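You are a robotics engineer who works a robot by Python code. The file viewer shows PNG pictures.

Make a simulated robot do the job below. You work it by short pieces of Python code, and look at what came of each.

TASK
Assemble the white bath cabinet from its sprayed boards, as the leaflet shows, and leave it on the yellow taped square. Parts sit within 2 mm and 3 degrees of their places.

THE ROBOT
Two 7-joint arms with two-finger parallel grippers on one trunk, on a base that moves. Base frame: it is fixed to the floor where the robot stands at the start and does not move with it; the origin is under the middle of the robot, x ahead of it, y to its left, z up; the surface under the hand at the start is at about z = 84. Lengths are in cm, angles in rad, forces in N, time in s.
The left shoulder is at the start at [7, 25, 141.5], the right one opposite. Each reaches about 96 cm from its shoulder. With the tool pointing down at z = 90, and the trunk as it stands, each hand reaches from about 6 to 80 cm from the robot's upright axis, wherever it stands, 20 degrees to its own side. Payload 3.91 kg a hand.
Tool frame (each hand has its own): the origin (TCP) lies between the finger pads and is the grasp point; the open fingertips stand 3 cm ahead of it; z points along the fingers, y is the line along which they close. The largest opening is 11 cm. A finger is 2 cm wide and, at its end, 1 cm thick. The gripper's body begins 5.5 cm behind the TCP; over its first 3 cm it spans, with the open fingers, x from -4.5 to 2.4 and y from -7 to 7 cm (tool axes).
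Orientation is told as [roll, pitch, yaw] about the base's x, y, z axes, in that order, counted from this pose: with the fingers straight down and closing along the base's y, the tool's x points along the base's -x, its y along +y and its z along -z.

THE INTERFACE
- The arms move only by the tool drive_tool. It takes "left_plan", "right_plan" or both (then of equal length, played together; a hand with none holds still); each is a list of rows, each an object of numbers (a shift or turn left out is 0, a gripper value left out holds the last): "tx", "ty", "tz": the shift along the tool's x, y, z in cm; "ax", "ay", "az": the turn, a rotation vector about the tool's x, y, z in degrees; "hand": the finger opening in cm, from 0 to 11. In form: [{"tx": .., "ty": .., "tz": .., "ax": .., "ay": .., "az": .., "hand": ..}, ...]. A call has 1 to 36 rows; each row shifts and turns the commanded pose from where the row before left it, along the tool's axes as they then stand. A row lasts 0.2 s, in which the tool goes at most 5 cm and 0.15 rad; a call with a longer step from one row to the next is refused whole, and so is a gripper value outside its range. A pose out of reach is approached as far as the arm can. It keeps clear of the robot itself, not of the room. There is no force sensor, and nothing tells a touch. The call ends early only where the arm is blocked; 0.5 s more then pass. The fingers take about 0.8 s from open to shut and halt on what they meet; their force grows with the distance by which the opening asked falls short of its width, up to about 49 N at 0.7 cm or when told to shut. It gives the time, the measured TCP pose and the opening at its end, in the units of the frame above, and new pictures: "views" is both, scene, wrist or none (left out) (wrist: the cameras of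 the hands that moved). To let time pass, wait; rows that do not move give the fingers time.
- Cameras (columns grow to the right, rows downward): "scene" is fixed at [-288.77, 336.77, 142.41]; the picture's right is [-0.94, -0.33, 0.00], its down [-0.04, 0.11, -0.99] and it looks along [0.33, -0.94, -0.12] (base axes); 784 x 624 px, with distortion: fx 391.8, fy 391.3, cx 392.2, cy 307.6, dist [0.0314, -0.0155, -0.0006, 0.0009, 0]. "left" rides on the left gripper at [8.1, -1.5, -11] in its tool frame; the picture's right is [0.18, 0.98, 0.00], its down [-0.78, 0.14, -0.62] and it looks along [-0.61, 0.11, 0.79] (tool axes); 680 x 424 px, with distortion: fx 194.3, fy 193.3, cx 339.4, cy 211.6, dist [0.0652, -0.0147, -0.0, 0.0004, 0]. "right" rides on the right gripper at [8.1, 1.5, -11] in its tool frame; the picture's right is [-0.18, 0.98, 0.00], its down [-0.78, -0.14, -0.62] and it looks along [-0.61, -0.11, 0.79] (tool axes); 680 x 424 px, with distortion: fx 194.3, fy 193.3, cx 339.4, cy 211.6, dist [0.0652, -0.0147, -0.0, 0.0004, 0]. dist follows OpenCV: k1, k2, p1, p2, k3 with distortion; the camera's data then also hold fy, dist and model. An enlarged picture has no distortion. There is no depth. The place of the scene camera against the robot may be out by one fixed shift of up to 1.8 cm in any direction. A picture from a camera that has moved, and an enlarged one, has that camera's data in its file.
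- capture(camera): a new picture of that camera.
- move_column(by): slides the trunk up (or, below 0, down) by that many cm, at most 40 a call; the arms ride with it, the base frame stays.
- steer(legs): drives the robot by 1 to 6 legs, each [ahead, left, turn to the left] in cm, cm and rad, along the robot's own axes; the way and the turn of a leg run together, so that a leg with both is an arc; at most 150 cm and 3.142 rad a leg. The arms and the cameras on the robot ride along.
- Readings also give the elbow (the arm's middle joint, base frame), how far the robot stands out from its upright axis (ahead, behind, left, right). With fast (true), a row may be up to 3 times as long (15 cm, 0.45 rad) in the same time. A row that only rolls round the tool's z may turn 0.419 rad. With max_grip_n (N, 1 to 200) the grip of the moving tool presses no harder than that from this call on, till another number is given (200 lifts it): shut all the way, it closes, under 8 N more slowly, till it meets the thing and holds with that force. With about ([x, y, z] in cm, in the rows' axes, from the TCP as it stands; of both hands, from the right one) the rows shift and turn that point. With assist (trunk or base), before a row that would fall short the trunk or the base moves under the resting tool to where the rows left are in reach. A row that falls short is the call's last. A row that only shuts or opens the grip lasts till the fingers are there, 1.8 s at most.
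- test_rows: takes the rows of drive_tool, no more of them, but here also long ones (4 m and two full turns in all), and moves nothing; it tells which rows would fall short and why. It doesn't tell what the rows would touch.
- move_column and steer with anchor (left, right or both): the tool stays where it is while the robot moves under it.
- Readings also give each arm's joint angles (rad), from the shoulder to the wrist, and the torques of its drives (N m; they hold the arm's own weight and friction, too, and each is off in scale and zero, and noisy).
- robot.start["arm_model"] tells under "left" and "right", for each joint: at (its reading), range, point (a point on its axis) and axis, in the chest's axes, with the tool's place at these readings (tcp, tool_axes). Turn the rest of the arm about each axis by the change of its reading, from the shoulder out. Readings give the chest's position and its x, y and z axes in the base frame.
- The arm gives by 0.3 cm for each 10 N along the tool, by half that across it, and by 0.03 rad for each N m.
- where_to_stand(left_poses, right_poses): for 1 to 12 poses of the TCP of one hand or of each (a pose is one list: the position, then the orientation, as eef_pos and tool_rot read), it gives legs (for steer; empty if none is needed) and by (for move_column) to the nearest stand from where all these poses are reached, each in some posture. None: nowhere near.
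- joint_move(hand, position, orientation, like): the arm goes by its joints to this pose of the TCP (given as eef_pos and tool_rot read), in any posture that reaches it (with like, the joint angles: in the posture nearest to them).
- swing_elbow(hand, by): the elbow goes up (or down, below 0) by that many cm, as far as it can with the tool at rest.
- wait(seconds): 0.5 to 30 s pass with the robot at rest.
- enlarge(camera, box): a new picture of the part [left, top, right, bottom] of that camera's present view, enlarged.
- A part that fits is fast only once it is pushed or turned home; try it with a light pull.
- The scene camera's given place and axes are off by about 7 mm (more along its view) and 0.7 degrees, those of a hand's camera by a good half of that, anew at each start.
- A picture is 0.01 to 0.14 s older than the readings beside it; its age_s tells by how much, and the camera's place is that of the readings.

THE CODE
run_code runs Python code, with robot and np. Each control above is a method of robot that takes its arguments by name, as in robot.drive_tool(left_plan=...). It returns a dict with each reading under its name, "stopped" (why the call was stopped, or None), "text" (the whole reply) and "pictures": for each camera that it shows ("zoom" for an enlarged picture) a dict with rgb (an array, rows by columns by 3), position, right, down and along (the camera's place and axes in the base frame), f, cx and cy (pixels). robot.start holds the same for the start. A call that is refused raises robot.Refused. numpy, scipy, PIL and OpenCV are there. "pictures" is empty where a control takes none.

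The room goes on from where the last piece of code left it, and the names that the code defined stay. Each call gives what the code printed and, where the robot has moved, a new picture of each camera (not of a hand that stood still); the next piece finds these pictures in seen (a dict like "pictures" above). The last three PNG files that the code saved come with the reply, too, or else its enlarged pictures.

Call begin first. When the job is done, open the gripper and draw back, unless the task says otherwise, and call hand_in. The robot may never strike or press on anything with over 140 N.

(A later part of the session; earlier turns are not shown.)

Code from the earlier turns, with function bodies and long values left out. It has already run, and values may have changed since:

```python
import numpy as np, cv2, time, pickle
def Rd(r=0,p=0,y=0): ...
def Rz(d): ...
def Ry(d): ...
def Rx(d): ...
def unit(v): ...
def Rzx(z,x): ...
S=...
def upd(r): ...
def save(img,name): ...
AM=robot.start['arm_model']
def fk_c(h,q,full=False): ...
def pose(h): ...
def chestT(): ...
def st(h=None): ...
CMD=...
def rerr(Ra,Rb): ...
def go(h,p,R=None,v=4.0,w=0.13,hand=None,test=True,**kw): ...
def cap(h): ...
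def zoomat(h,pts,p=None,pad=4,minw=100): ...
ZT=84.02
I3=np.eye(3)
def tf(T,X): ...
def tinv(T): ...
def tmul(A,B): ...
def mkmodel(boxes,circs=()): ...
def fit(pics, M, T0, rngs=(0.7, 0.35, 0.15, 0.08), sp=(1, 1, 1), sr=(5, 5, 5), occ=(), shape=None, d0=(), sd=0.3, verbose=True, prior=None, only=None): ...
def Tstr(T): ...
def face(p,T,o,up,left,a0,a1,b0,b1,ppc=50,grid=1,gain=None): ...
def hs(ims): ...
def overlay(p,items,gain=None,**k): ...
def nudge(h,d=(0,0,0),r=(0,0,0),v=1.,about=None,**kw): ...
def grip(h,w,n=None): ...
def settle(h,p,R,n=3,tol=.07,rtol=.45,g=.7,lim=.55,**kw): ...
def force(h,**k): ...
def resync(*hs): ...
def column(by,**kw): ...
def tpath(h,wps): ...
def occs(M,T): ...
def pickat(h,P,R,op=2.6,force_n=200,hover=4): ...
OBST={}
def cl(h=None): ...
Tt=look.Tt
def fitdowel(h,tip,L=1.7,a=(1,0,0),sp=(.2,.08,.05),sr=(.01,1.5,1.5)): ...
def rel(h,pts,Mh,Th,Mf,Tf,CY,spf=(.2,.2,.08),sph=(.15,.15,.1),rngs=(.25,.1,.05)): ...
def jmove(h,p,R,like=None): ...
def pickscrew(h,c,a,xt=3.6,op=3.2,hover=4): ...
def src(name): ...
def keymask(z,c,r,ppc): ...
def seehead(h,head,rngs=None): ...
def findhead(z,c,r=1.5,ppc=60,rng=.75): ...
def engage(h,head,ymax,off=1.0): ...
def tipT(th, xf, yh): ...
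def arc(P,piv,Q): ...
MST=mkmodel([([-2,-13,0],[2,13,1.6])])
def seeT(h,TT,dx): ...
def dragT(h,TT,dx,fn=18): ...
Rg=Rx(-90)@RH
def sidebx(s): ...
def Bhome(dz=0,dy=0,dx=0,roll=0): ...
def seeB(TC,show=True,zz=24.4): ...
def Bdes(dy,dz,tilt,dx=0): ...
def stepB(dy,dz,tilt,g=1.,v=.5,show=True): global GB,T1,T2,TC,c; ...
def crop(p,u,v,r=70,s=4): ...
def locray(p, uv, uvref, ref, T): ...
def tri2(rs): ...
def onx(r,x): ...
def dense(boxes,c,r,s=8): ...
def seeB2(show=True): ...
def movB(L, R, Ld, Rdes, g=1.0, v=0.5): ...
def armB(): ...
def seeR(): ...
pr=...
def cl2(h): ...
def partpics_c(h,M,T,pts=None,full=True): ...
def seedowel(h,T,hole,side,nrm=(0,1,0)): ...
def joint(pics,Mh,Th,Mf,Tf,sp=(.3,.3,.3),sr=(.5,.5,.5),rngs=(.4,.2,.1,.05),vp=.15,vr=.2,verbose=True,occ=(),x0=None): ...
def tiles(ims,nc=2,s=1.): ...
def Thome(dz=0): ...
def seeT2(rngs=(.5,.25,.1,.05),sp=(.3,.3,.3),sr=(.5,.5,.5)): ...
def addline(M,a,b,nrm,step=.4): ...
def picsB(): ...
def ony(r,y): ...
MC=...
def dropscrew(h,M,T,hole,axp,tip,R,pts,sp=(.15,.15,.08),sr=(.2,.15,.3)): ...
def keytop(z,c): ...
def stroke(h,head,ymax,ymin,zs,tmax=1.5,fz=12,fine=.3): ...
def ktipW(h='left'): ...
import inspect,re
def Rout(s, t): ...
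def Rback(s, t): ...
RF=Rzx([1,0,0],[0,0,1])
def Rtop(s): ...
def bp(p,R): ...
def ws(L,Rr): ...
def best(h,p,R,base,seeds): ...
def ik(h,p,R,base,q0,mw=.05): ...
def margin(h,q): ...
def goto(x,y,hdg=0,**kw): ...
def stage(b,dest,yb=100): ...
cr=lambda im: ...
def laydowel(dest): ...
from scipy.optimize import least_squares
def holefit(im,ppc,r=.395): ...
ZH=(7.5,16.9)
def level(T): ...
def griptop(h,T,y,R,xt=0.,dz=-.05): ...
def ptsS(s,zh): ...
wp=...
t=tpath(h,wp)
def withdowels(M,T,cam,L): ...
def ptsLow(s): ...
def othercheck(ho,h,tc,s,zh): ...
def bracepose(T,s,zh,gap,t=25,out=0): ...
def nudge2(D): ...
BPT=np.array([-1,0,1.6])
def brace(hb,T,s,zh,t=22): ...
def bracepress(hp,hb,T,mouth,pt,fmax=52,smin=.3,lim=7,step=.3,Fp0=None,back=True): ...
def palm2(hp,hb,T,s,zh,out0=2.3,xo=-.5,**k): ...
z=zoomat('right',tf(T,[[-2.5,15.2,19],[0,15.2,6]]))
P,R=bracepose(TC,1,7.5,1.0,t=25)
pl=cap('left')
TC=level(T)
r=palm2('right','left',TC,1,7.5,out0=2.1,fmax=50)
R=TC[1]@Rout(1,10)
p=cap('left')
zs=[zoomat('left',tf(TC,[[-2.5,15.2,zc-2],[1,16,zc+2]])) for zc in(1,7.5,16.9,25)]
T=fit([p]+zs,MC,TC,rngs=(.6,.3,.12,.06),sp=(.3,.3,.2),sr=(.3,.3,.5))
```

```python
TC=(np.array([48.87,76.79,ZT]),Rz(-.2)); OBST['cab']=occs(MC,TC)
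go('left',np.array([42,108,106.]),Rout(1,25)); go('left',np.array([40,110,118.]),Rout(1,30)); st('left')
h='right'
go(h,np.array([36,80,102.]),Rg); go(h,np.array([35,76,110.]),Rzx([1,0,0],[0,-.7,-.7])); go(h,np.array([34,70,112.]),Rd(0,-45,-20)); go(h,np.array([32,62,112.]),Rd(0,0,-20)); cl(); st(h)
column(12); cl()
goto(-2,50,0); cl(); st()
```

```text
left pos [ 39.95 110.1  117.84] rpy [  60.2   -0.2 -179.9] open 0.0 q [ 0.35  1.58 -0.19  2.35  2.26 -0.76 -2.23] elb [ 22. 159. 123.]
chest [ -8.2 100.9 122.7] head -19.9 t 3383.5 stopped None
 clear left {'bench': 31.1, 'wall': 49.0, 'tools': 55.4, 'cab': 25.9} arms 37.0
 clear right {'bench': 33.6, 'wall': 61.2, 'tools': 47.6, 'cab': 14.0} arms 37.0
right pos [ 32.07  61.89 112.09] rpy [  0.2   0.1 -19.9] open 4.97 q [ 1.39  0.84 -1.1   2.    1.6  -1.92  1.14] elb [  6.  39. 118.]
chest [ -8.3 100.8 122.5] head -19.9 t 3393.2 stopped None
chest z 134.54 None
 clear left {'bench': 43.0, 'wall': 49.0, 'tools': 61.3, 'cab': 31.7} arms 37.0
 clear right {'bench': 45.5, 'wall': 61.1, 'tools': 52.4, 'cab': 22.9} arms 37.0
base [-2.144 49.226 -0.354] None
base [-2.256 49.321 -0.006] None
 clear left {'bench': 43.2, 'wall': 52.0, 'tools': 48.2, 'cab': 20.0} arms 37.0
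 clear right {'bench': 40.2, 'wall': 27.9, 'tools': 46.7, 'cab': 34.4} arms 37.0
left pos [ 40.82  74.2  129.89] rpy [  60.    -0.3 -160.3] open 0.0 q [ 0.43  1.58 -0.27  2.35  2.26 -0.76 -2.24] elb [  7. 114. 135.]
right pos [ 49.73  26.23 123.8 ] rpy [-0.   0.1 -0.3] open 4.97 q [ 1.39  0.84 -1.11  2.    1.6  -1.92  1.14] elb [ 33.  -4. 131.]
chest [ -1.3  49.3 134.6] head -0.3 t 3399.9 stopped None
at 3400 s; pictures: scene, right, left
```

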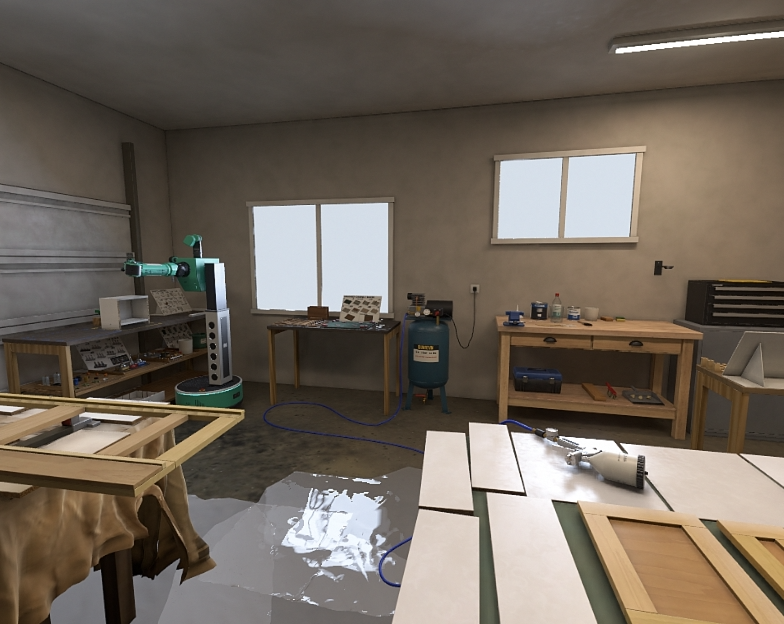

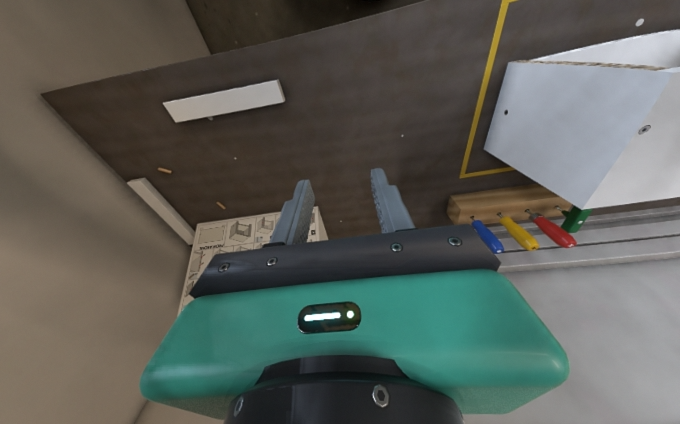

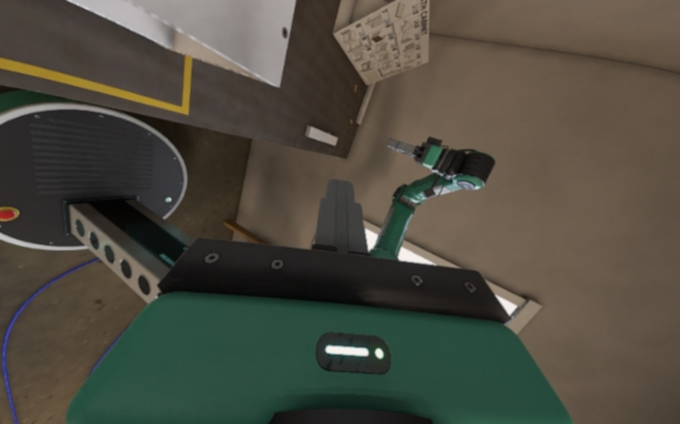

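```python
h='right'
go(h,np.array([49,3,106.]),Rd(0,0,0),hand=6.5); cl(h); p1=cap(h)
go(h,np.array([45,4,104.]),Rd(0,0,-90)); cl(h); p2=cap(h); st(h)
TS=fit([p1,p2],MST,(np.array([44.9,.97,ZT]),I3),rngs=(1.2,.6,.25,.1,.06),sp=(1,1,.05),sr=(.1,.1,5)); print(Tstr(TS))
save(hs([overlay(p1,[(MST,TS)]),overlay(p2,[(MST,TS)])]),'a.png')
```

```text
clear right {'bench': 27.7, 'wall': 18.3, 'tools': 56.9, 'cab': 50.8} arms 37.0
 clear right {'bench': 25.8, 'wall': 17.6, 'tools': 57.0, 'cab': 46.5} arms 37.0
right pos [ 44.92   4.1  104.12] rpy [  0.2   0.  -90.1] open 6.45 q [ 1.03  1.38 -1.27  1.98  1.38 -1.39  2.17] elb [ 13. -15. 130.]
chest [ -1.6  49.3 134.7] head -0.4 t 3405.7 stopped None
fit shift [0.07 0.06 0.08] rot [-0.04 -0.04 -0.05] sd [0.035 0.039 0.039] [0.1  0.1  0.06] n 421 med 0.019 inl 0.85 
[44.97  1.03 84.1 ] [-0.04 -0.04 -0.05]
at 3406 s; pictures: scene, right, a.png
```

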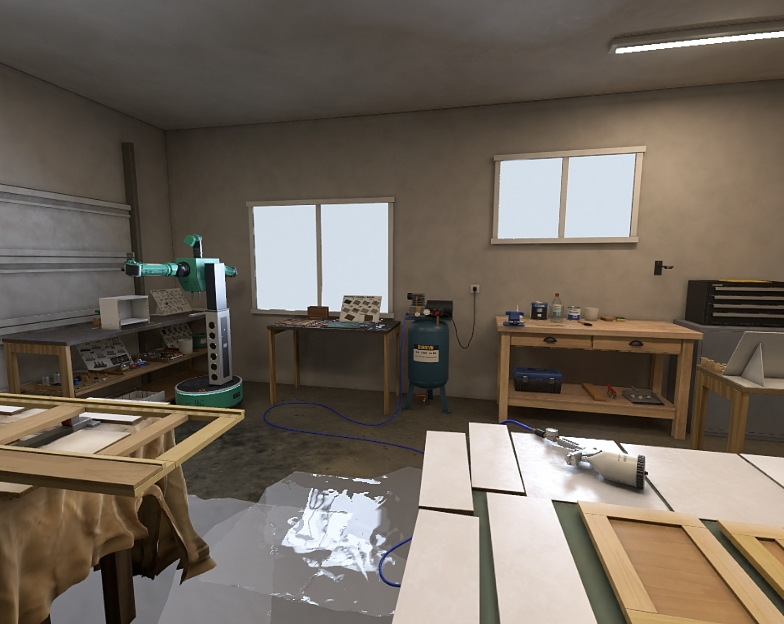

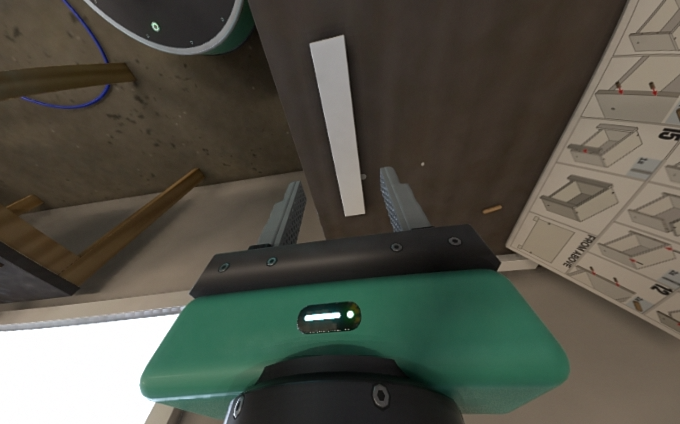

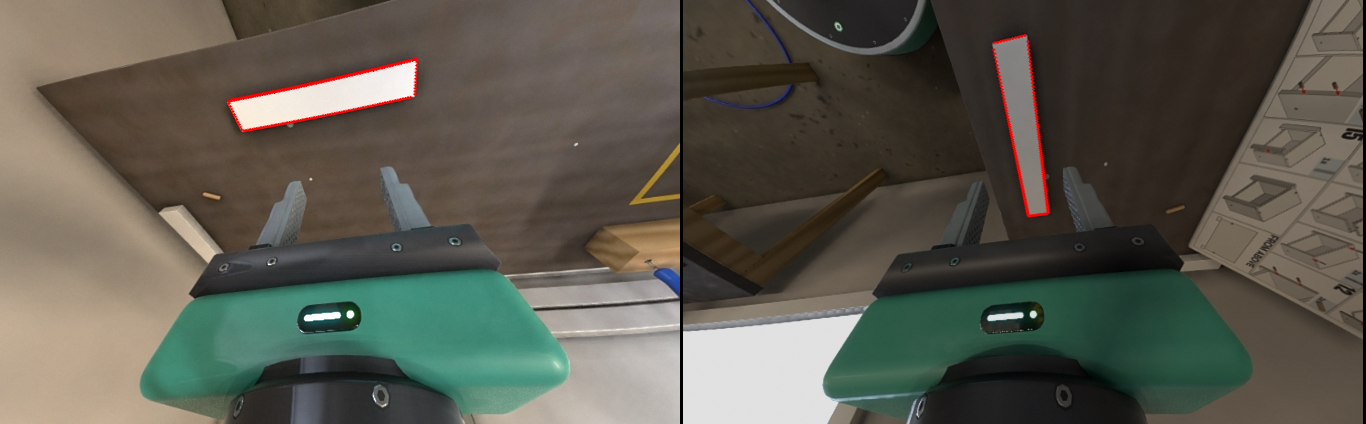

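```python
R=Rd(0,0,-90); P=np.array([TS[0][0],TS[0][1],ZT+3.25])
o=pickat(h,P,R,op=6); print(force(h))
Tt=pose(h); TSt=tmul(tinv((Tt[0]-[0,0,1.5],Tt[1])),(TS[0]*[1,1,0]+[0,0,ZT],TS[1])); print(TSt)
go(h,np.array([46,10,106.])); cl(h)
RY=Rzx([0,1,0],[0,0,1])
wp=[(np.array([47,20,114.]),Rx(45)@R),(np.array([47,34,120.]),RY)]
t=tpath(h,wp); print(t)
if t.startswith('every'):
    for p,RR in wp: go(h,p,RR); cl(h)
st(h)
print(tpath('left',[(np.array([43,52,122.]),Rout(1,10))]))
```

```text
Traceback (most recent call last):
  File "code265", line 2, in <module>
    o=pickat(h,P,R,op=6); print(force(h))
TypeError: tuple indices must be integers or slices, not tuple
at 3409 s; pictures: scene, right
```

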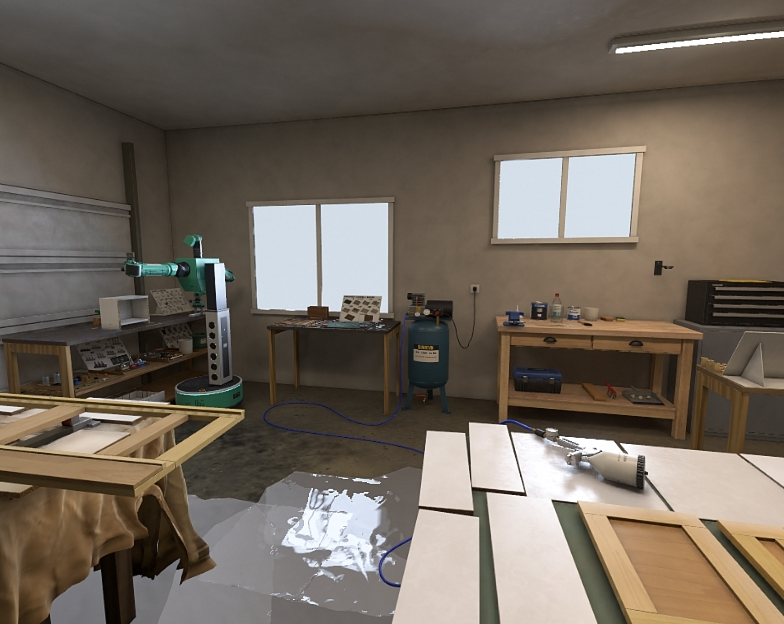

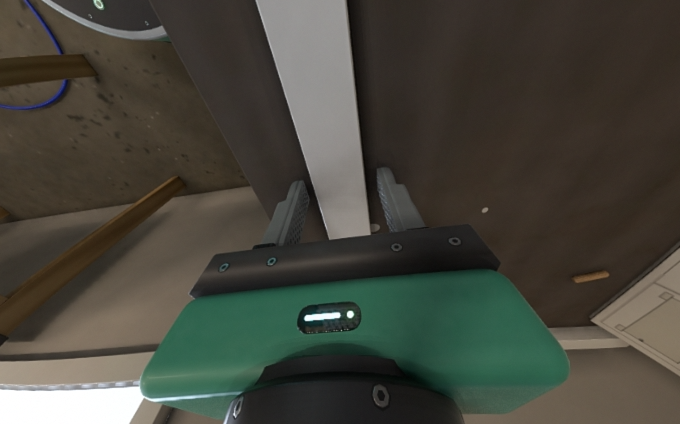

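```python
TST=TS
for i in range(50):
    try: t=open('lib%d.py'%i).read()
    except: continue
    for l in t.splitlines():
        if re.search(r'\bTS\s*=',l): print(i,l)
import dis
def globs():
    g=set()
    for k,f in list(globals().items()):
        if callable(f) and hasattr(f,'__code__') and f.__globals__ is globals():
            def walk(c):
                for ins in dis.get_instructions(c):
                    if ins.opname=='LOAD_GLOBAL': g.add(ins.argval)
                for cc in c.co_consts:
                    if hasattr(cc,'co_code'): walk(cc)
            walk(f.__code__)
    return sorted(k for k in g if k in globals() and not callable(globals()[k]))
print(globs())
```

```text
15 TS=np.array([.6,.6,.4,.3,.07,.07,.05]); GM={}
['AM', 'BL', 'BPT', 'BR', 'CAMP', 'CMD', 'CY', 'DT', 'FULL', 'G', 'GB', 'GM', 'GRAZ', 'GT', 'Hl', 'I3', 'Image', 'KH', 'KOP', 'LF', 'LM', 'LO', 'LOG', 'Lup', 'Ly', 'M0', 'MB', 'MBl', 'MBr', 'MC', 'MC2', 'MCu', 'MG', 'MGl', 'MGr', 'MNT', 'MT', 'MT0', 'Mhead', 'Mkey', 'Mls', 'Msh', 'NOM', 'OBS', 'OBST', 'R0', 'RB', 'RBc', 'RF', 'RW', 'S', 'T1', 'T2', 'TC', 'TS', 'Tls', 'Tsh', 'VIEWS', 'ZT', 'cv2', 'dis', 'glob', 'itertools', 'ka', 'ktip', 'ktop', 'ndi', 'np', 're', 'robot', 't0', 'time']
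at 3409 s; pictures: none, as the robot has not moved
```

```python
TS=np.array([.6,.6,.4,.3,.07,.07,.05])
print(force(h),force('left'),(pose(h)[0]-P).round(2))
Tt=pose(h); o=grip(h,0,200); print(o,force(h))
TSt=tmul(tinv(Tt),(TST[0]*[1,1,0]+[0,0,ZT],Rz(-.05))); print(TSt)
nudge(h,(0,0,1.5),v=.7); print(force(h))
go(h,np.array([46,10,106.])); cl(h)
RY=Rzx([0,1,0],[0,0,1])
wp=[(np.array([47,20,114.]),Rx(45)@R),(np.array([47,32,120.]),RY)]
t=tpath(h,wp); print(t)
if t.startswith('every'):
    for p,RR in wp: go(h,p,RR); cl(h)
st(h)
print(tpath('left',[(np.array([43,52,122.]),Rout(1,10))]))
```

```text
[-0.8  0.7  0.7] [-1.3  1.2  0. ] [ 0.12  0.05 -0.01]
3.94 [-0.   0.7  0.3]
(array([-0.045, -0.121,  3.24 ]), array([[ 0.   ,  1.   , -0.001],
       [ 1.   , -0.   ,  0.   ],
       [-0.   , -0.001, -1.   ]]))
[-0.8  0.   2.1]
 clear right {'bench': 27.6, 'wall': 18.9, 'tools': 52.2, 'cab': 40.9} arms 37.0
every row is in reach
 clear right {'bench': 31.7, 'wall': 18.3, 'tools': 52.7, 'cab': 44.4} arms 37.0
 clear right {'bench': 30.1, 'wall': 21.8, 'tools': 45.0, 'cab': 35.0} arms 37.0
right pos [ 46.88  32.44 120.24] rpy [-169.1   89.8  101.1] open 3.94 q [ 0.65  1.09 -0.85  1.99  2.71 -0.83  1.61] elb [ 18. -10. 120.]
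chest [ -1.4  49.3 134.8] head -0.4 t 3417.9 stopped None
every row is in reach
at 3418 s; pictures: scene, right
```

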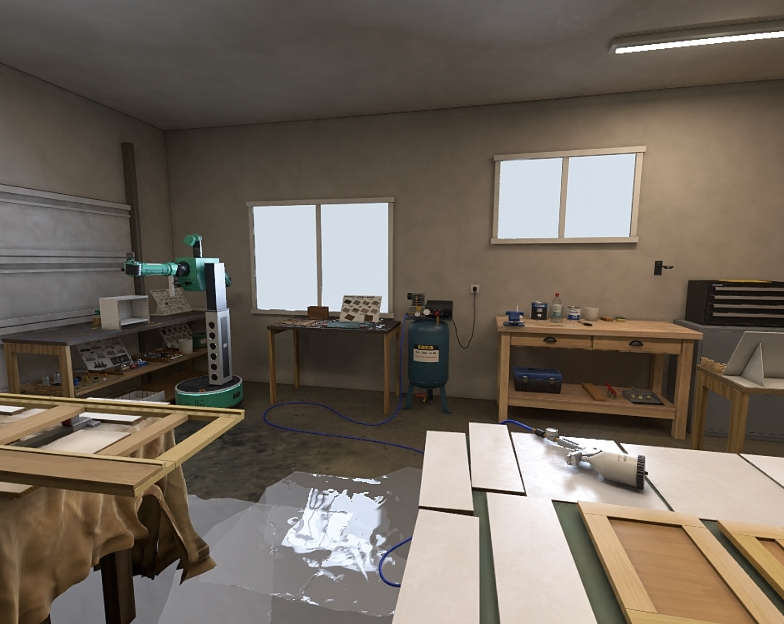

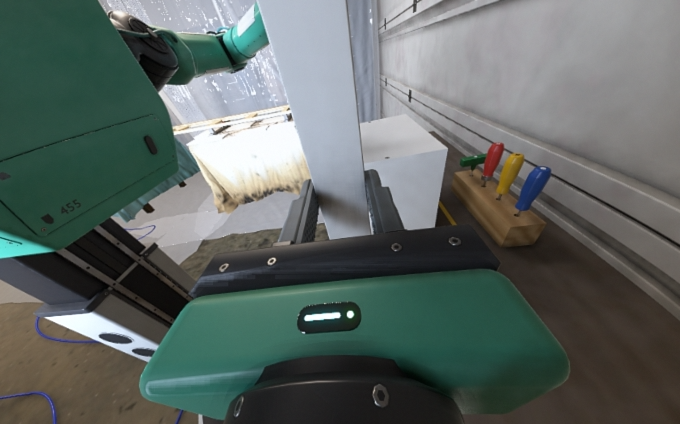

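```python
go('left',np.array([43.5,46,121.]),Rout(1,10)); cl()
Tw=tmul(pose('right'),TSt)
p=cap('left'); zs=[zoomat('left',tf(Tw,[[-2.3,yc-3.5,0],[2.3,yc+3.5,0]])) for yc in(-11,-4.5,4.5,11)]
for q in [p]+zs: q['other']=(pose('right'),S['right_opening'])
T=fit([p]+zs,MST,Tw,rngs=(.8,.4,.2,.1,.06),sp=(.4,.4,.4),sr=(1,1,1)); print(tmul(tinv(pose('right')),T))
ims=[face(z,T,[0,yc,0],[0,1,0],[1,0,0],-3,3,-2.5,2.5,ppc=65,grid=.5) for z,yc in zip(zs,(-11,-4.5,4.5,11))]
save(hs(ims),'a.png'); save(overlay(p,[(MST,T)]),'b.png')
```

```text
clear left {'bench': 19.8, 'wall': 45.2, 'tools': 33.8, 'cab': 8.0} arms 24.7
 clear right {'bench': 30.0, 'wall': 21.7, 'tools': 45.0, 'cab': 34.9} arms 24.7
fit shift [ 0.08  0.08 -0.06] rot [-0.23 -0.06  1.38] sd [0.003 0.012 0.017] [0.12 0.03 0.12] n 495 med 0.006 inl 0.95 
(array([-0.104, -0.058,  3.32 ]), array([[ 0.001,  1.   ,  0.003],
       [ 1.   , -0.001,  0.024],
       [ 0.024,  0.003, -1.   ]]))
at 3421 s; pictures: scene, right, left, a.png, b.png
```

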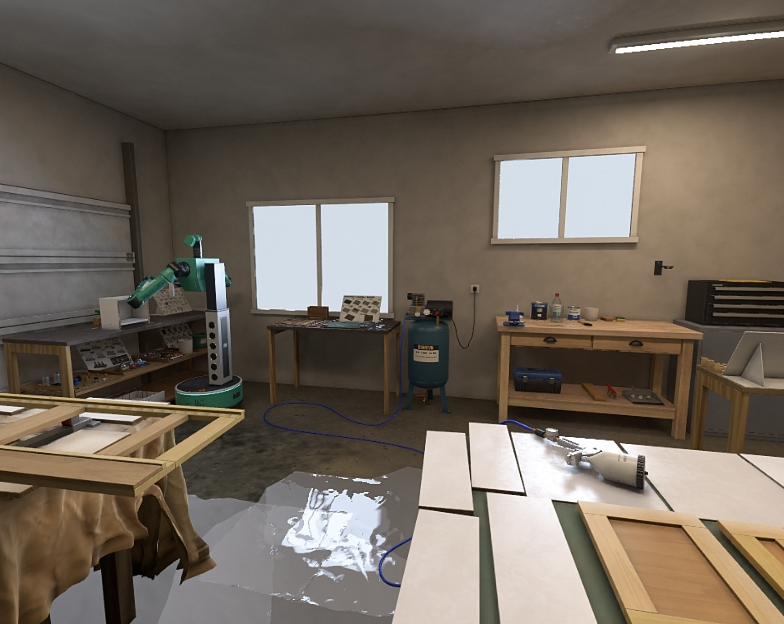

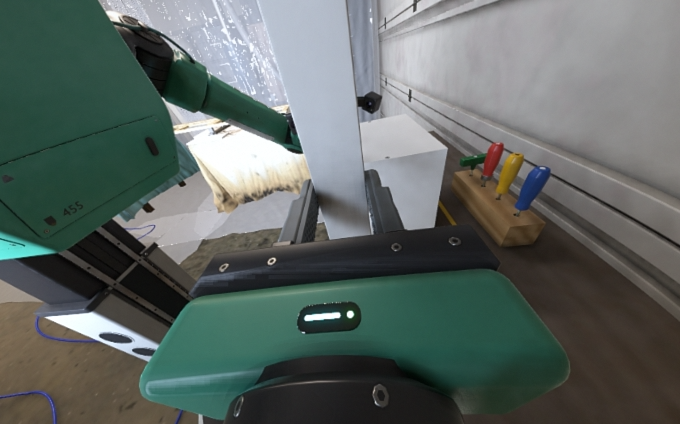

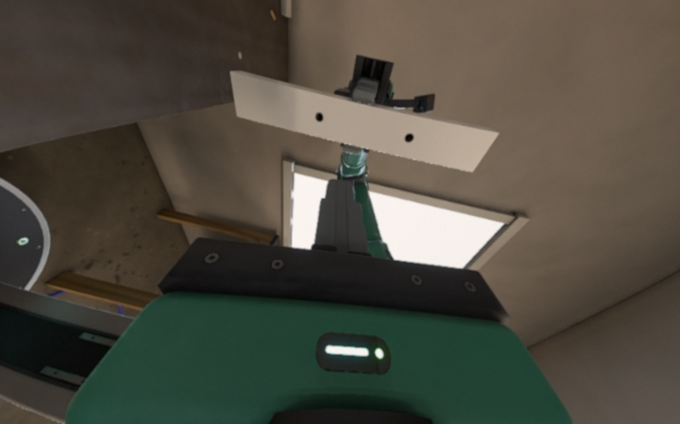

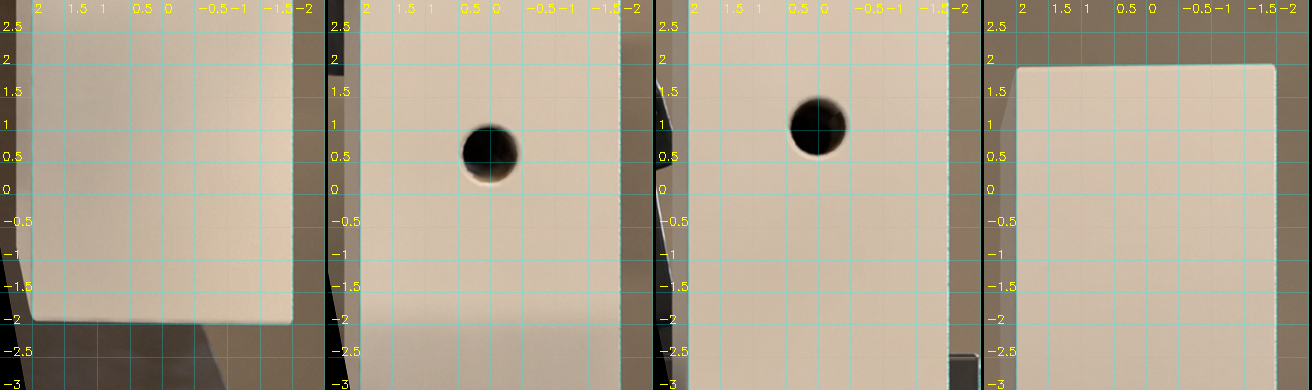

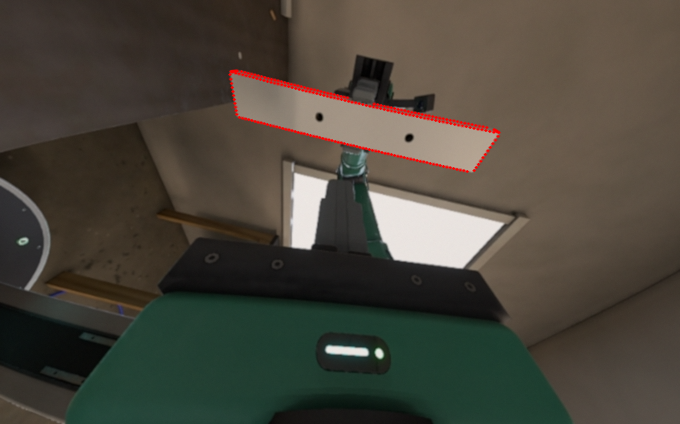

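```python
go('left',np.array([42,70,128.]),Rout(1,25))
go(h,np.array([48,20,114.]),Rx(45)@R); go(h,np.array([49,10,104.]),R); cl(h)
P=np.array([49,10,ZT+3.3])
go(h,P+[0,0,4],R); settle(h,P+[0,0,.6],R,n=2,v=1.5); F0=force(h)
for i in range(5):
    nudge(h,(0,0,-.2),v=.4); F=force(h)-F0; print(pose(h)[0].round(2),F)
    if F[2]<-1.5: break
grip(h,6); nudge(h,(0,0,14),v=3)
p1=cap(h)
go(h,np.array([52,10,104.]),Rd(0,0,0)); p2=cap(h); go(h,np.array([49,7,104.]),Rd(0,0,90)); p3=cap(h); cl(h)
TST=fit([p2,p3],MST,(np.array([49,10,ZT]),I3),rngs=(1.2,.6,.25,.1,.06),sp=(1,1,.05),sr=(.1,.1,5)); print(Tstr(TST))
save(hs([overlay(p2,[(MST,TST)]),overlay(p3,[(MST,TST)])]),'a.png'); st(h)
```

```text
clear right {'bench': 25.6, 'wall': 20.0, 'tools': 49.9, 'cab': 40.3} arms 37.0
[48.98 10.14 87.93] [ 0.9  0.2 -1.6]
 clear right {'bench': 25.8, 'wall': 19.0, 'tools': 54.2, 'cab': 49.2} arms 37.0
fit shift [0.08 0.09 0.06] rot [ 0.02 -0.04  0.13] sd [0.035 0.041 0.038] [0.1  0.1  0.06] n 421 med 0.016 inl 0.80 
[49.08 10.09 84.08] [ 0.02 -0.04  0.13]
right pos [ 48.74   7.21 104.14] rpy [ 0.1  0.1 90. ] open 6.04 q [ 1.14  1.25 -1.36  1.91  1.38 -1.43 -0.92] elb [ 18. -13. 129.]
chest [ -1.3  49.3 134.3] head -0.4 t 3441.0 stopped None
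at 3441 s; pictures: scene, right, left, a.png
```

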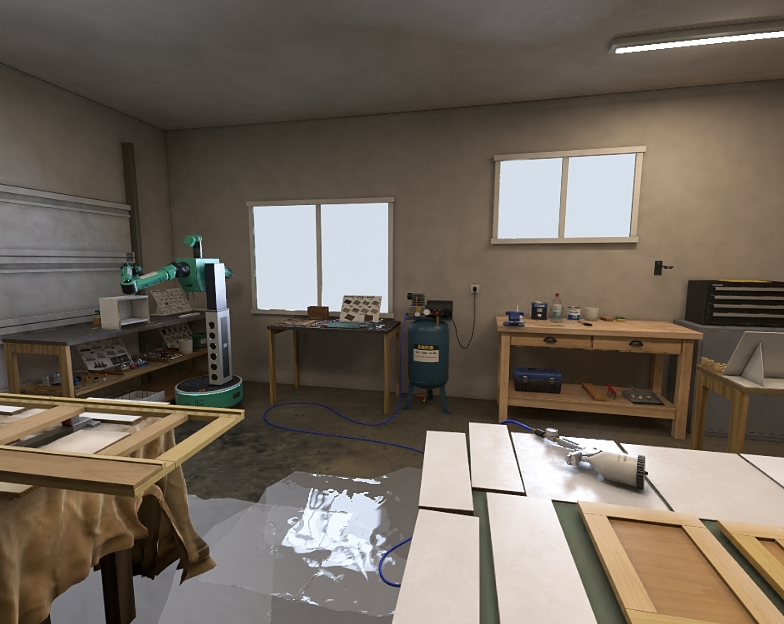

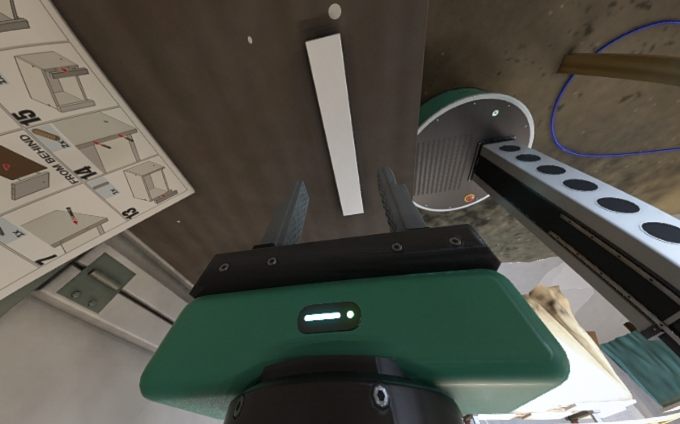

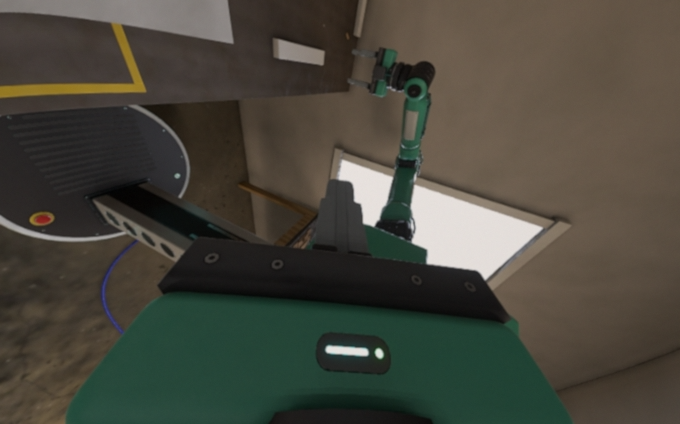

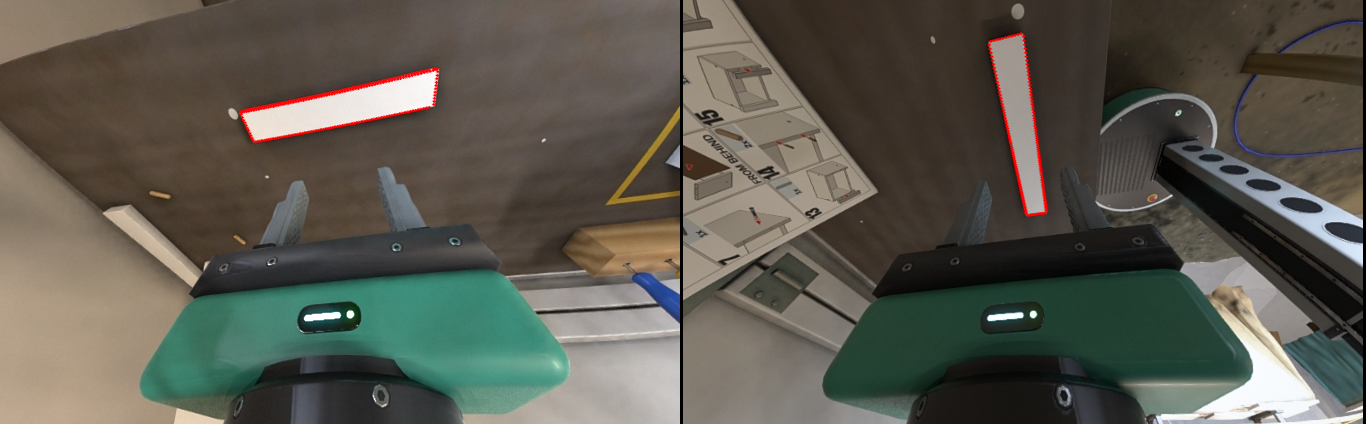

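```python
MSV=mkmodel([([-1.6,-2,0],[0,2,26])],[([0,0,z],[1,0,0],.43) for z in ZH])
R=Rd(0,0,90.1); P=np.array([TST[0][0],TST[0][1]+.5,ZT+3.15])
o=pickat(h,P,R,op=6); print(force(h))
TV=(np.array([-12.5,0,3.15]),np.array([[0,0,1],[0,-1,0],[1,0,0.]]))
go(h,np.array([49,12,104.])); go(h,np.array([49,12,106.]),Rd(0,0,0)); go(h,np.array([48,14,108.]),Rd(0,0,-90)); cl(h)
go(h,np.array([47,22,115.]),Rx(45)@Rd(0,0,-90)); go(h,np.array([47,32,120.]),RY); cl(h)
go('left',np.array([43.5,46,121.]),Rout(1,10)); cl()
Tw=tmul(pose('right'),TV)
p=cap('left'); zs=[zoomat('left',tf(Tw,[[0,-2.3,zc-3],[0,2.3,zc+3]])) for zc in(2,7.5,16.9,24)]
for q in [p]+zs: q['other']=(pose('right'),S['right_opening'])
T=fit([p]+zs,MSV,Tw,rngs=(.8,.4,.2,.1,.06),sp=(.3,.3,.3),sr=(.7,.7,.5)); print(tmul(tinv(pose('right')),T))
ims=[face(z,T,[0,0,zc],[0,0,1],[0,-1,0],-2,2,-2.5,2.5,ppc=65,grid=.5) for z,zc in zip(zs,(0,7.5,16.9,26))]
save(hs(ims),'a.png')
```

```text
picked 3.93 [-0.3  0.1  0.4] [-0.07  0.09 -0.04]
[ 0.4 -0.2  0.6]
 clear right {'bench': 29.8, 'wall': 20.7, 'tools': 48.7, 'cab': 37.2} arms 37.0
 clear right {'bench': 29.0, 'wall': 22.5, 'tools': 45.0, 'cab': 35.0} arms 37.0
 clear left {'bench': 20.0, 'wall': 45.1, 'tools': 33.7, 'cab': 8.2} arms 24.7
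 clear right {'bench': 29.0, 'wall': 22.3, 'tools': 45.2, 'cab': 35.2} arms 24.7
fit shift [-0.01  0.01  0.03] rot [-0.01  0.07  1.27] sd [0.003 0.011 0.006] [0.07 0.02 0.12] n 616 med 0.007 inl 0.92 
(array([-12.466,  -0.035,   3.152]), array([[-0.   ,  0.001,  1.   ],
       [-0.022, -1.   ,  0.001],
       [ 1.   , -0.022,  0.   ]]))
at 3460 s; pictures: scene, right, left, a.png
```

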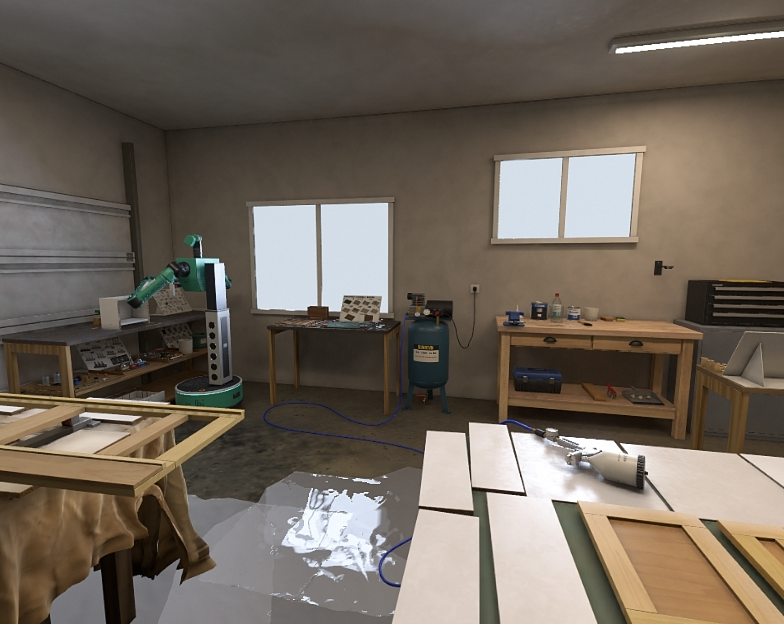

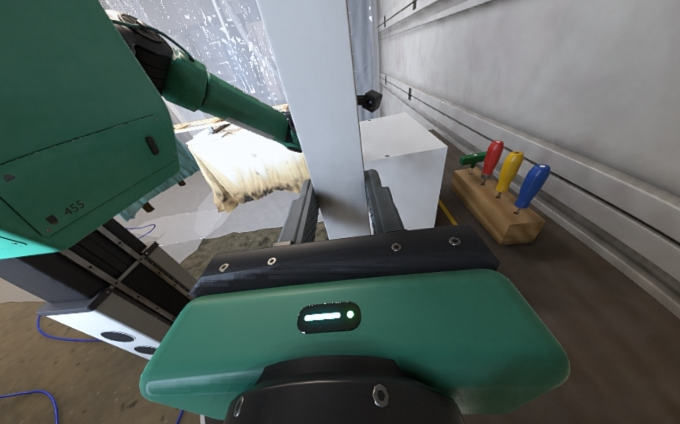

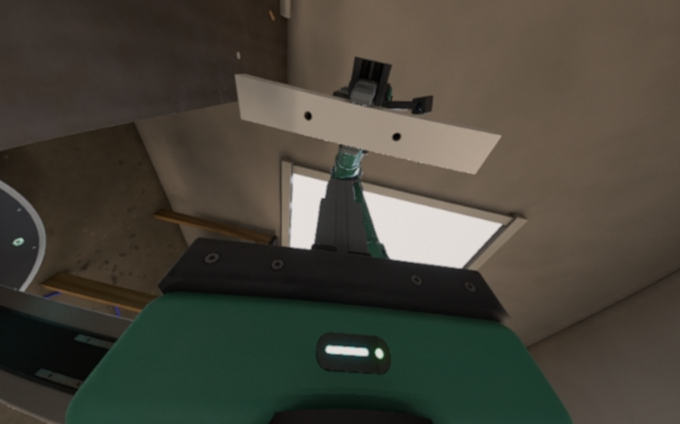

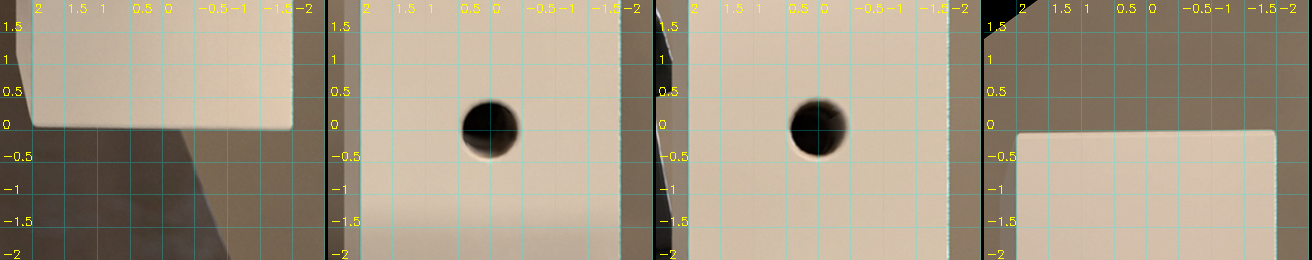

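```python
TV=(np.array([-12.48,-.02,3.15]),TV[1])
go('left',np.array([42,76,130.]),Rout(1,30)); go(h,np.array([45,30,127.]),RY); cl()
goto(-9,101,-20); cl(); column(-12); st()
def tcpfor(Tc,s,gap,dz=0.): 
    Td=(tf(Tc,[-gap,s*15.2,dz]),Tc[1]); return tmul(Td,tinv(TV))
P,R=tcpfor(TC,1,6,3)
print(tpath(h,[(np.array([34,76,112.]),Rz(35)@RF),(P,R),tcpfor(TC,1,0,0),(tf(TC,[4,15.2,12.7]),R)]))
print(tpath(h,[(np.array([32,66,112.]),Rd(0,0,-110)),(np.array([34,74,112.]),Rd(0,0,-150)),(np.array([35,78,112.]),Ry(-45)@Rd(0,0,180)),(P,R),tcpfor(TC,1,0,0),(tf(TC,[4,15.2,12.7]),R)]))
print(tpath(h,[(np.array([32,66,112.]),Rd(0,0,-110)),(np.array([32,66,112.]),Rd(0,0,-20)),(np.array([33,70,112.]),Rd(0,-45,-20)),(np.array([34,76,110.]),Rzx([1,0,0],[0,-.7,-.7])),(np.array([34,78,110.]),Rg),(P,R),tcpfor(TC,1,0,0),(tf(TC,[4,15.2,12.7]),R)]))
```

```text
clear left {'bench': 41.6, 'wall': 46.7, 'tools': 44.4, 'cab': 18.5} arms 37.0
 clear right {'bench': 31.7, 'wall': 21.8, 'tools': 50.0, 'cab': 38.7} arms 37.0
base [-8.844 99.996 -0.008] None
base [ -8.887 100.136  -0.352] None
 clear left {'bench': 37.1, 'wall': 43.8, 'tools': 57.0, 'cab': 30.6} arms 37.0
 clear right {'bench': 39.3, 'wall': 66.1, 'tools': 54.0, 'cab': 21.3} arms 37.0
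chest z 122.67 None
left pos [ 41.83 110.34 118.33] rpy [ 60.   0. 160.] open 0.0 q [ 0.59  1.3  -0.3   2.13  2.32 -1.25 -2.44] elb [ 28. 154. 114.]
right pos [ 29.04  66.34 115.41] rpy [129.7  89.9  19.8] open 3.93 q [ 0.51  1.08 -0.48  2.09  2.57 -0.89  1.92] elb [-12.  37. 106.]
chest [ -8.1  99.7 122.7] head -20.1 t 3470.8 stopped None
every row is in reach
right hand would fall short: row 5, 6, 7, 8, 9, 10, 11 (row 5: joint 3, 7 at its end (1 is at the shoulder); short by 1.3 cm and 0.122 rad; another posture of the arm reaches the last pose; with assist the robot looks for a place from which the rows are in reach)
right hand would fall short: row 10, 11 (row 10: joint 4 at its end (1 is at the shoulder); short by 1.7 cm and 0.349 rad; another posture of the arm reaches the last pose; with assist the robot looks for a place from which the rows are in reach)
at 3471 s; pictures: scene, right, left
```

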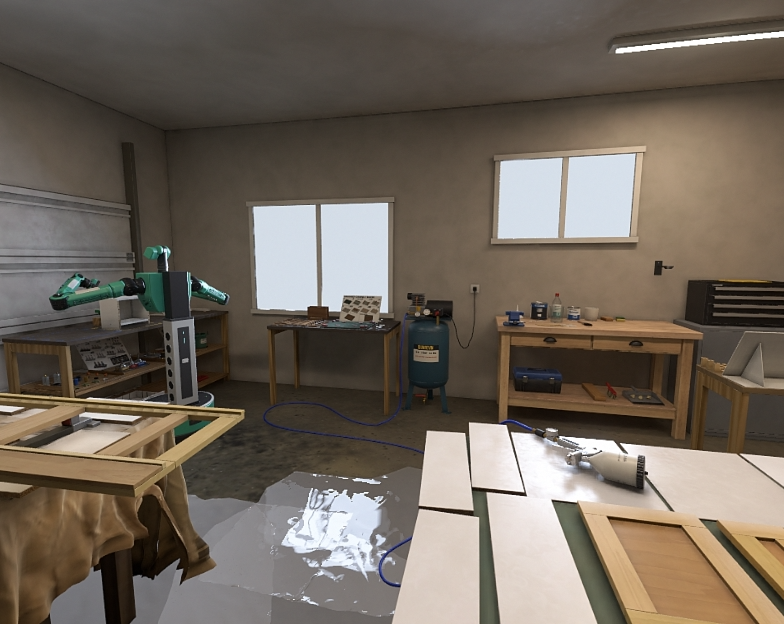

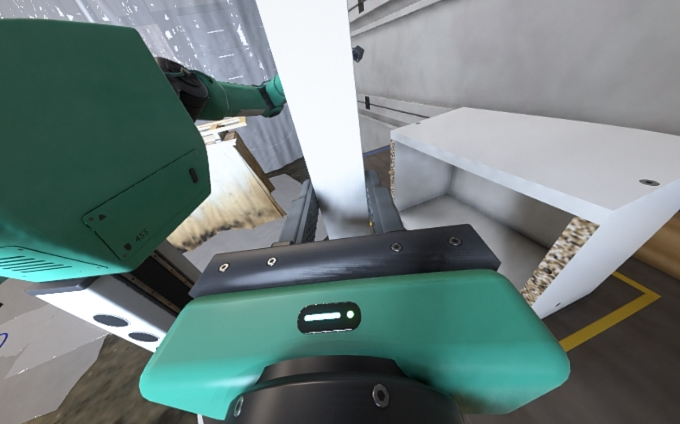

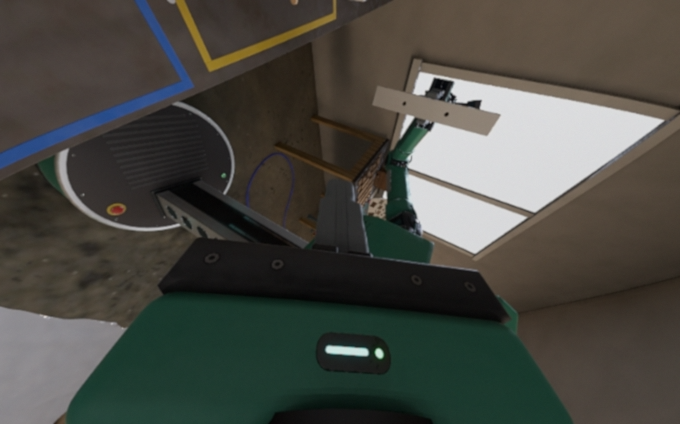

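```python
go(h,np.array([34,76,112.]),Rz(35)@RF); cl(h); go(h,P+[-2,-4,5],R); cl(h); go(h,P,R); cl(h); st(h)
go('left',np.array([44,108,106.]),Rout(1,20)); go('left',tf(TC,[-4,27,13.5]),Rout(1,8)); cl(); st('left')
pr=cap('right'); pl=cap('left')
Tw=tmul(pose('right'),TV)
save(hs([overlay(pr,[(MC,TC),(MSV,Tw)]),overlay(pl,[(MC,TC),(MSV,Tw)])]),'a.png')
```

```text
clear right {'bench': 24.3, 'wall': 66.6, 'tools': 50.6, 'cab': 16.5} arms 36.7
right hand would fall short: row 4, 5 (row 4: the arm would meet the robot's body; short by 0.8 cm and 0.035 rad; another posture of the arm reaches the last pose; with assist the robot looks for a place from which the rows are in reach)
Traceback (most recent call last):
  File "code272", line 1, in <module>
    go(h,np.array([34,76,112.]),Rz(35)@RF); cl(h); go(h,P+[-2,-4,5],R); cl(h); go(h,P,R); cl(h); st(h)
                                                   ~~^^^^^^^^^^^^^^^^^
Stop: reach
at 3475 s; pictures: scene, right
```

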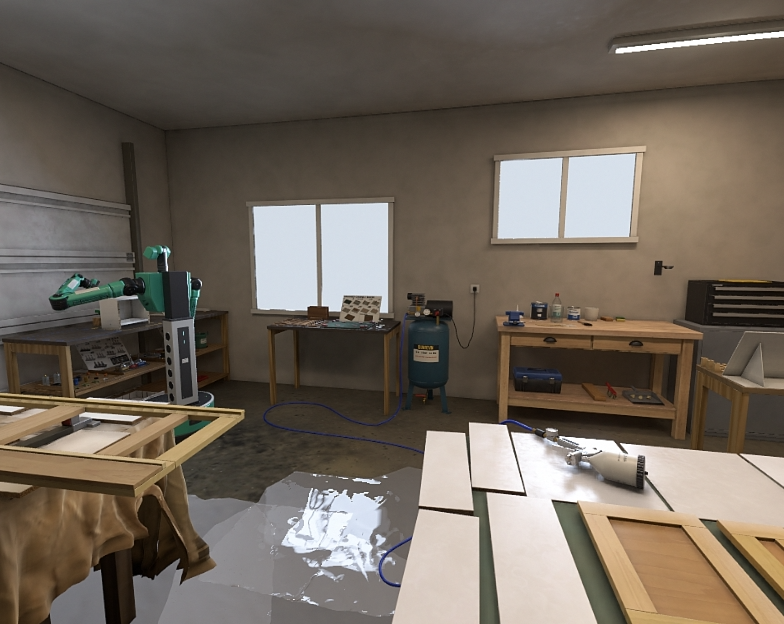

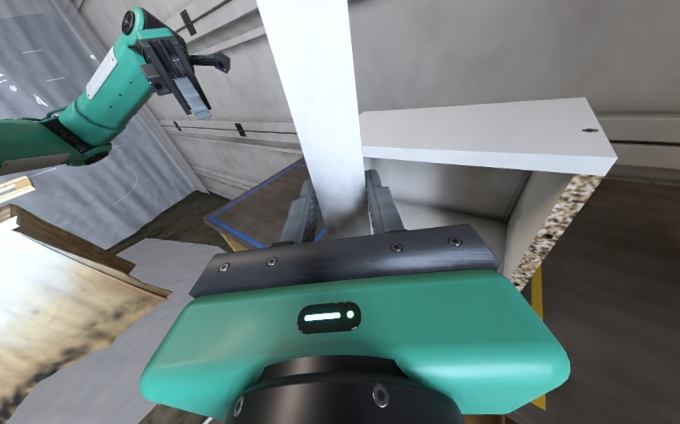

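```python
st(h)
for wp in ([(P,R)],[(np.array([38,84,104.]),Rz(20)@RF),(P,R)],[(np.array([38,84,104.]),Rz(20)@RF),(P,R),tcpfor(TC,1,0,0),(tf(TC,[4,15.2,12.7]),R)]):
    print(tpath(h,wp))
```

```text
right pos [ 33.92  76.07 111.87] rpy [179.7  89.9  34.6] open 3.93 q [ 0.11 -0.12  0.01  2.4   1.   -1.31  2.55] elb [-3. 76. 84.]
chest [ -7.9  99.9 122.5] head -20.1 t 3474.9 stopped None
right hand would fall short: row 2 (row 2: the arm would meet the robot's body; short by 5.9 cm and 0.175 rad; another posture of the arm reaches the last pose; with assist the robot looks for a place from which the rows are in reach)
right hand would fall short: row 2 (row 2: the arm would meet the robot's body; short by 5.1 cm and 0.192 rad; another posture of the arm reaches the last pose; with assist the robot looks for a place from which the rows are in reach)
right hand would fall short: row 2, 3, 4 (row 2: the arm would meet the robot's body; short by 5.1 cm and 0.192 rad; another posture of the arm reaches the last pose; with assist the robot looks for a place from which the rows are in reach)
at 3475 s; pictures: scene
```

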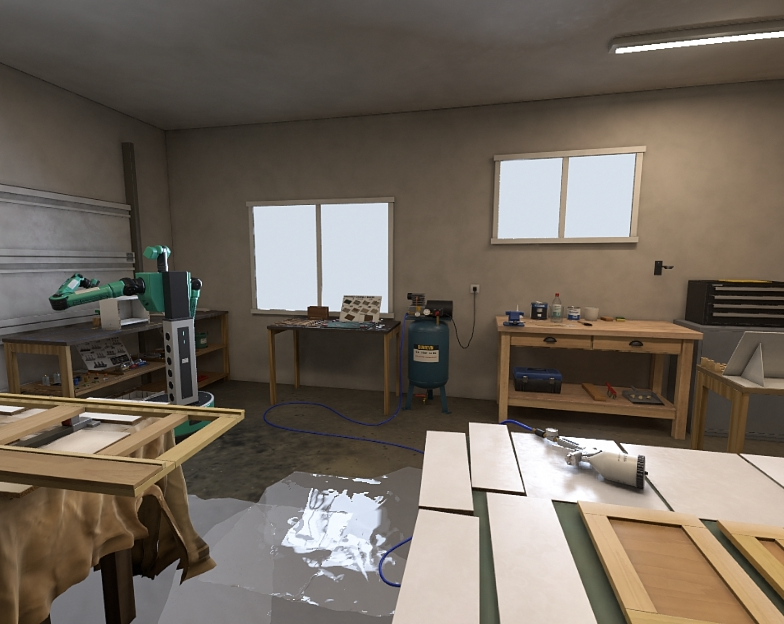

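```python
def selfmotion(h,p,R,q0,angs,base=None):
    c,C=chestT(); lo,hi=np.array(AM[h]['range']).T; pc=C.T@(p-c); Rc=C.T@R; q=np.array(q0,float); out=[]
    def psi(pts):
        sh,el,wr=pts[1],pts[3],pts[5]; n=unit(wr-sh); d=unit(np.array([0,0,-1.])+n*n[2]); e=el-sh; e=e-n*(e@n); return np.degrees(np.arctan2(e@np.cross(n,d),e@d))
    print('psi now',psi(fk_c(h,q,True)[2]))
    for a in angs:
        def f(x):
            P,RR,pts,ax=fk_c(h,x,True); return np.r_[P-pc,30*rerr(Rc,RR),.1*(psi(pts)-a),.02*(x-q)]
        s=least_squares(f,q,max_nfev=60); q=s.x; print(a,q.round(2),'m %.2f j%d'%margin(h,q),(fk_c(h,q,True)[2][3]@C.T+c).round(0),round(np.linalg.norm(s.fun[:6]),2))
    return q
q=selfmotion(h,*pose(h),S['right_joint angles'],[-10,-20,-30,-45,-60,-75,-90,-105])
q=selfmotion(h,P,R,[1.21,0.14,-2.15,1.93,-0.56,-1.69,-1.17],[-75,-60,-45,-30,-15,0])
```

```text
psi now 7.34495443132916
-10 [ 0.13  0.15 -0.13  2.39  1.02 -1.05  2.72] m 0.12 j3 [-6. 66. 84.] 0.0
-20 [ 0.16  0.3  -0.22  2.39  1.01 -0.91  2.83] m 0.12 j3 [-7. 60. 85.] 0.0
-30 [ 0.2   0.45 -0.31  2.39  0.97 -0.77  2.95] m 0.05 j6 [-8. 55. 88.] 0.0
-45 [ 0.31  0.67 -0.49  2.39  0.85 -0.57  3.2 ] m -0.19 j6 [-8. 47. 93.] 0.0
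-60 [ 0.5   0.86 -0.73  2.39  0.57 -0.41  3.6 ] m -0.60 j6 [ -7.  41. 100.] 0.0
-75 [ 0.81  1.01 -1.1   2.39  0.   -0.33  4.28] m -1.28 j6 [ -6.  37. 108.] 0.0
-90 [ 1.26  1.06 -1.61  2.39 -0.56 -0.4   4.96] m -1.96 j6 [ -3.  35. 116.] 0.0
-105 [ 1.7   0.99 -2.1   2.39 -0.85 -0.57  5.37] m -2.37 j6 [  0.  35. 125.] 0.0
psi now -94.8218164992527
-75 [ 1.05  0.24 -1.81  2.07 -0.62 -1.56 -1.52] m 0.44 j3 [ 19.  55. 103.] 0.0
-60 [ 0.83  0.27 -1.61  2.07 -0.72 -1.42 -1.7 ] m 0.44 j3 [13. 56. 96.] 0.0
-45 [ 0.6   0.26 -1.4   2.07 -0.8  -1.25 -1.87] m 0.44 j3 [ 8. 59. 91.] 0.0
-30 [ 0.39  0.2  -1.21  2.07 -0.86 -1.08 -2.04] m 0.44 j3 [ 2. 63. 86.] 0.0
-15 [ 0.19  0.1  -1.03  2.07 -0.88 -0.9  -2.22] m 0.44 j3 [-3. 69. 84.] 0.0
0 [ 0.02 -0.02 -0.87  2.07 -0.86 -0.73 -2.43] m 0.38 j1 [-8. 76. 83.] 0.0
at 3475 s; pictures: none, as the robot has not moved
```

```python
goto(-21,100,-20)
def rollz(h,deg):
    p,R=CMD[h]; n=int(np.ceil(abs(deg)/60))
    for i in range(n): p,R=CMD[h]; go(h,p,R@Rz(deg/n),w=.13)
rollz(h,-180); st(h)
r=upd(robot.swing_elbow(hand=h,by=32)); resync(); st(h); cl()
```

```text
base [-20.984 100.119  -0.353] None
right pos [ 21.72  75.65 111.85] rpy [-21.6 -90.   56.4] open 3.93 q [ 0.3   0.68 -0.48  2.41  0.84 -0.57  0.06] elb [-21.  47.  93.]
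chest [-20.   99.7 122.7] head -20.2 t 3483.4 stopped None
right pos [ 21.84  75.62 111.93] rpy [114.8 -89.8 -80.1] open 3.93 q [ 1.34  1.06 -1.7   2.4  -0.64 -0.43  1.91] elb [-15.  35. 118.]
chest [-20.   99.5 122.8] head -20.2 t 3485.9 stopped None
 clear left {'bench': 30.8, 'wall': 55.8, 'tools': 57.4, 'cab': 26.3} arms 37.0
 clear right {'bench': 30.5, 'wall': 67.1, 'tools': 62.8, 'cab': 28.7} arms 37.0
at 3486 s; pictures: scene, right, left
```

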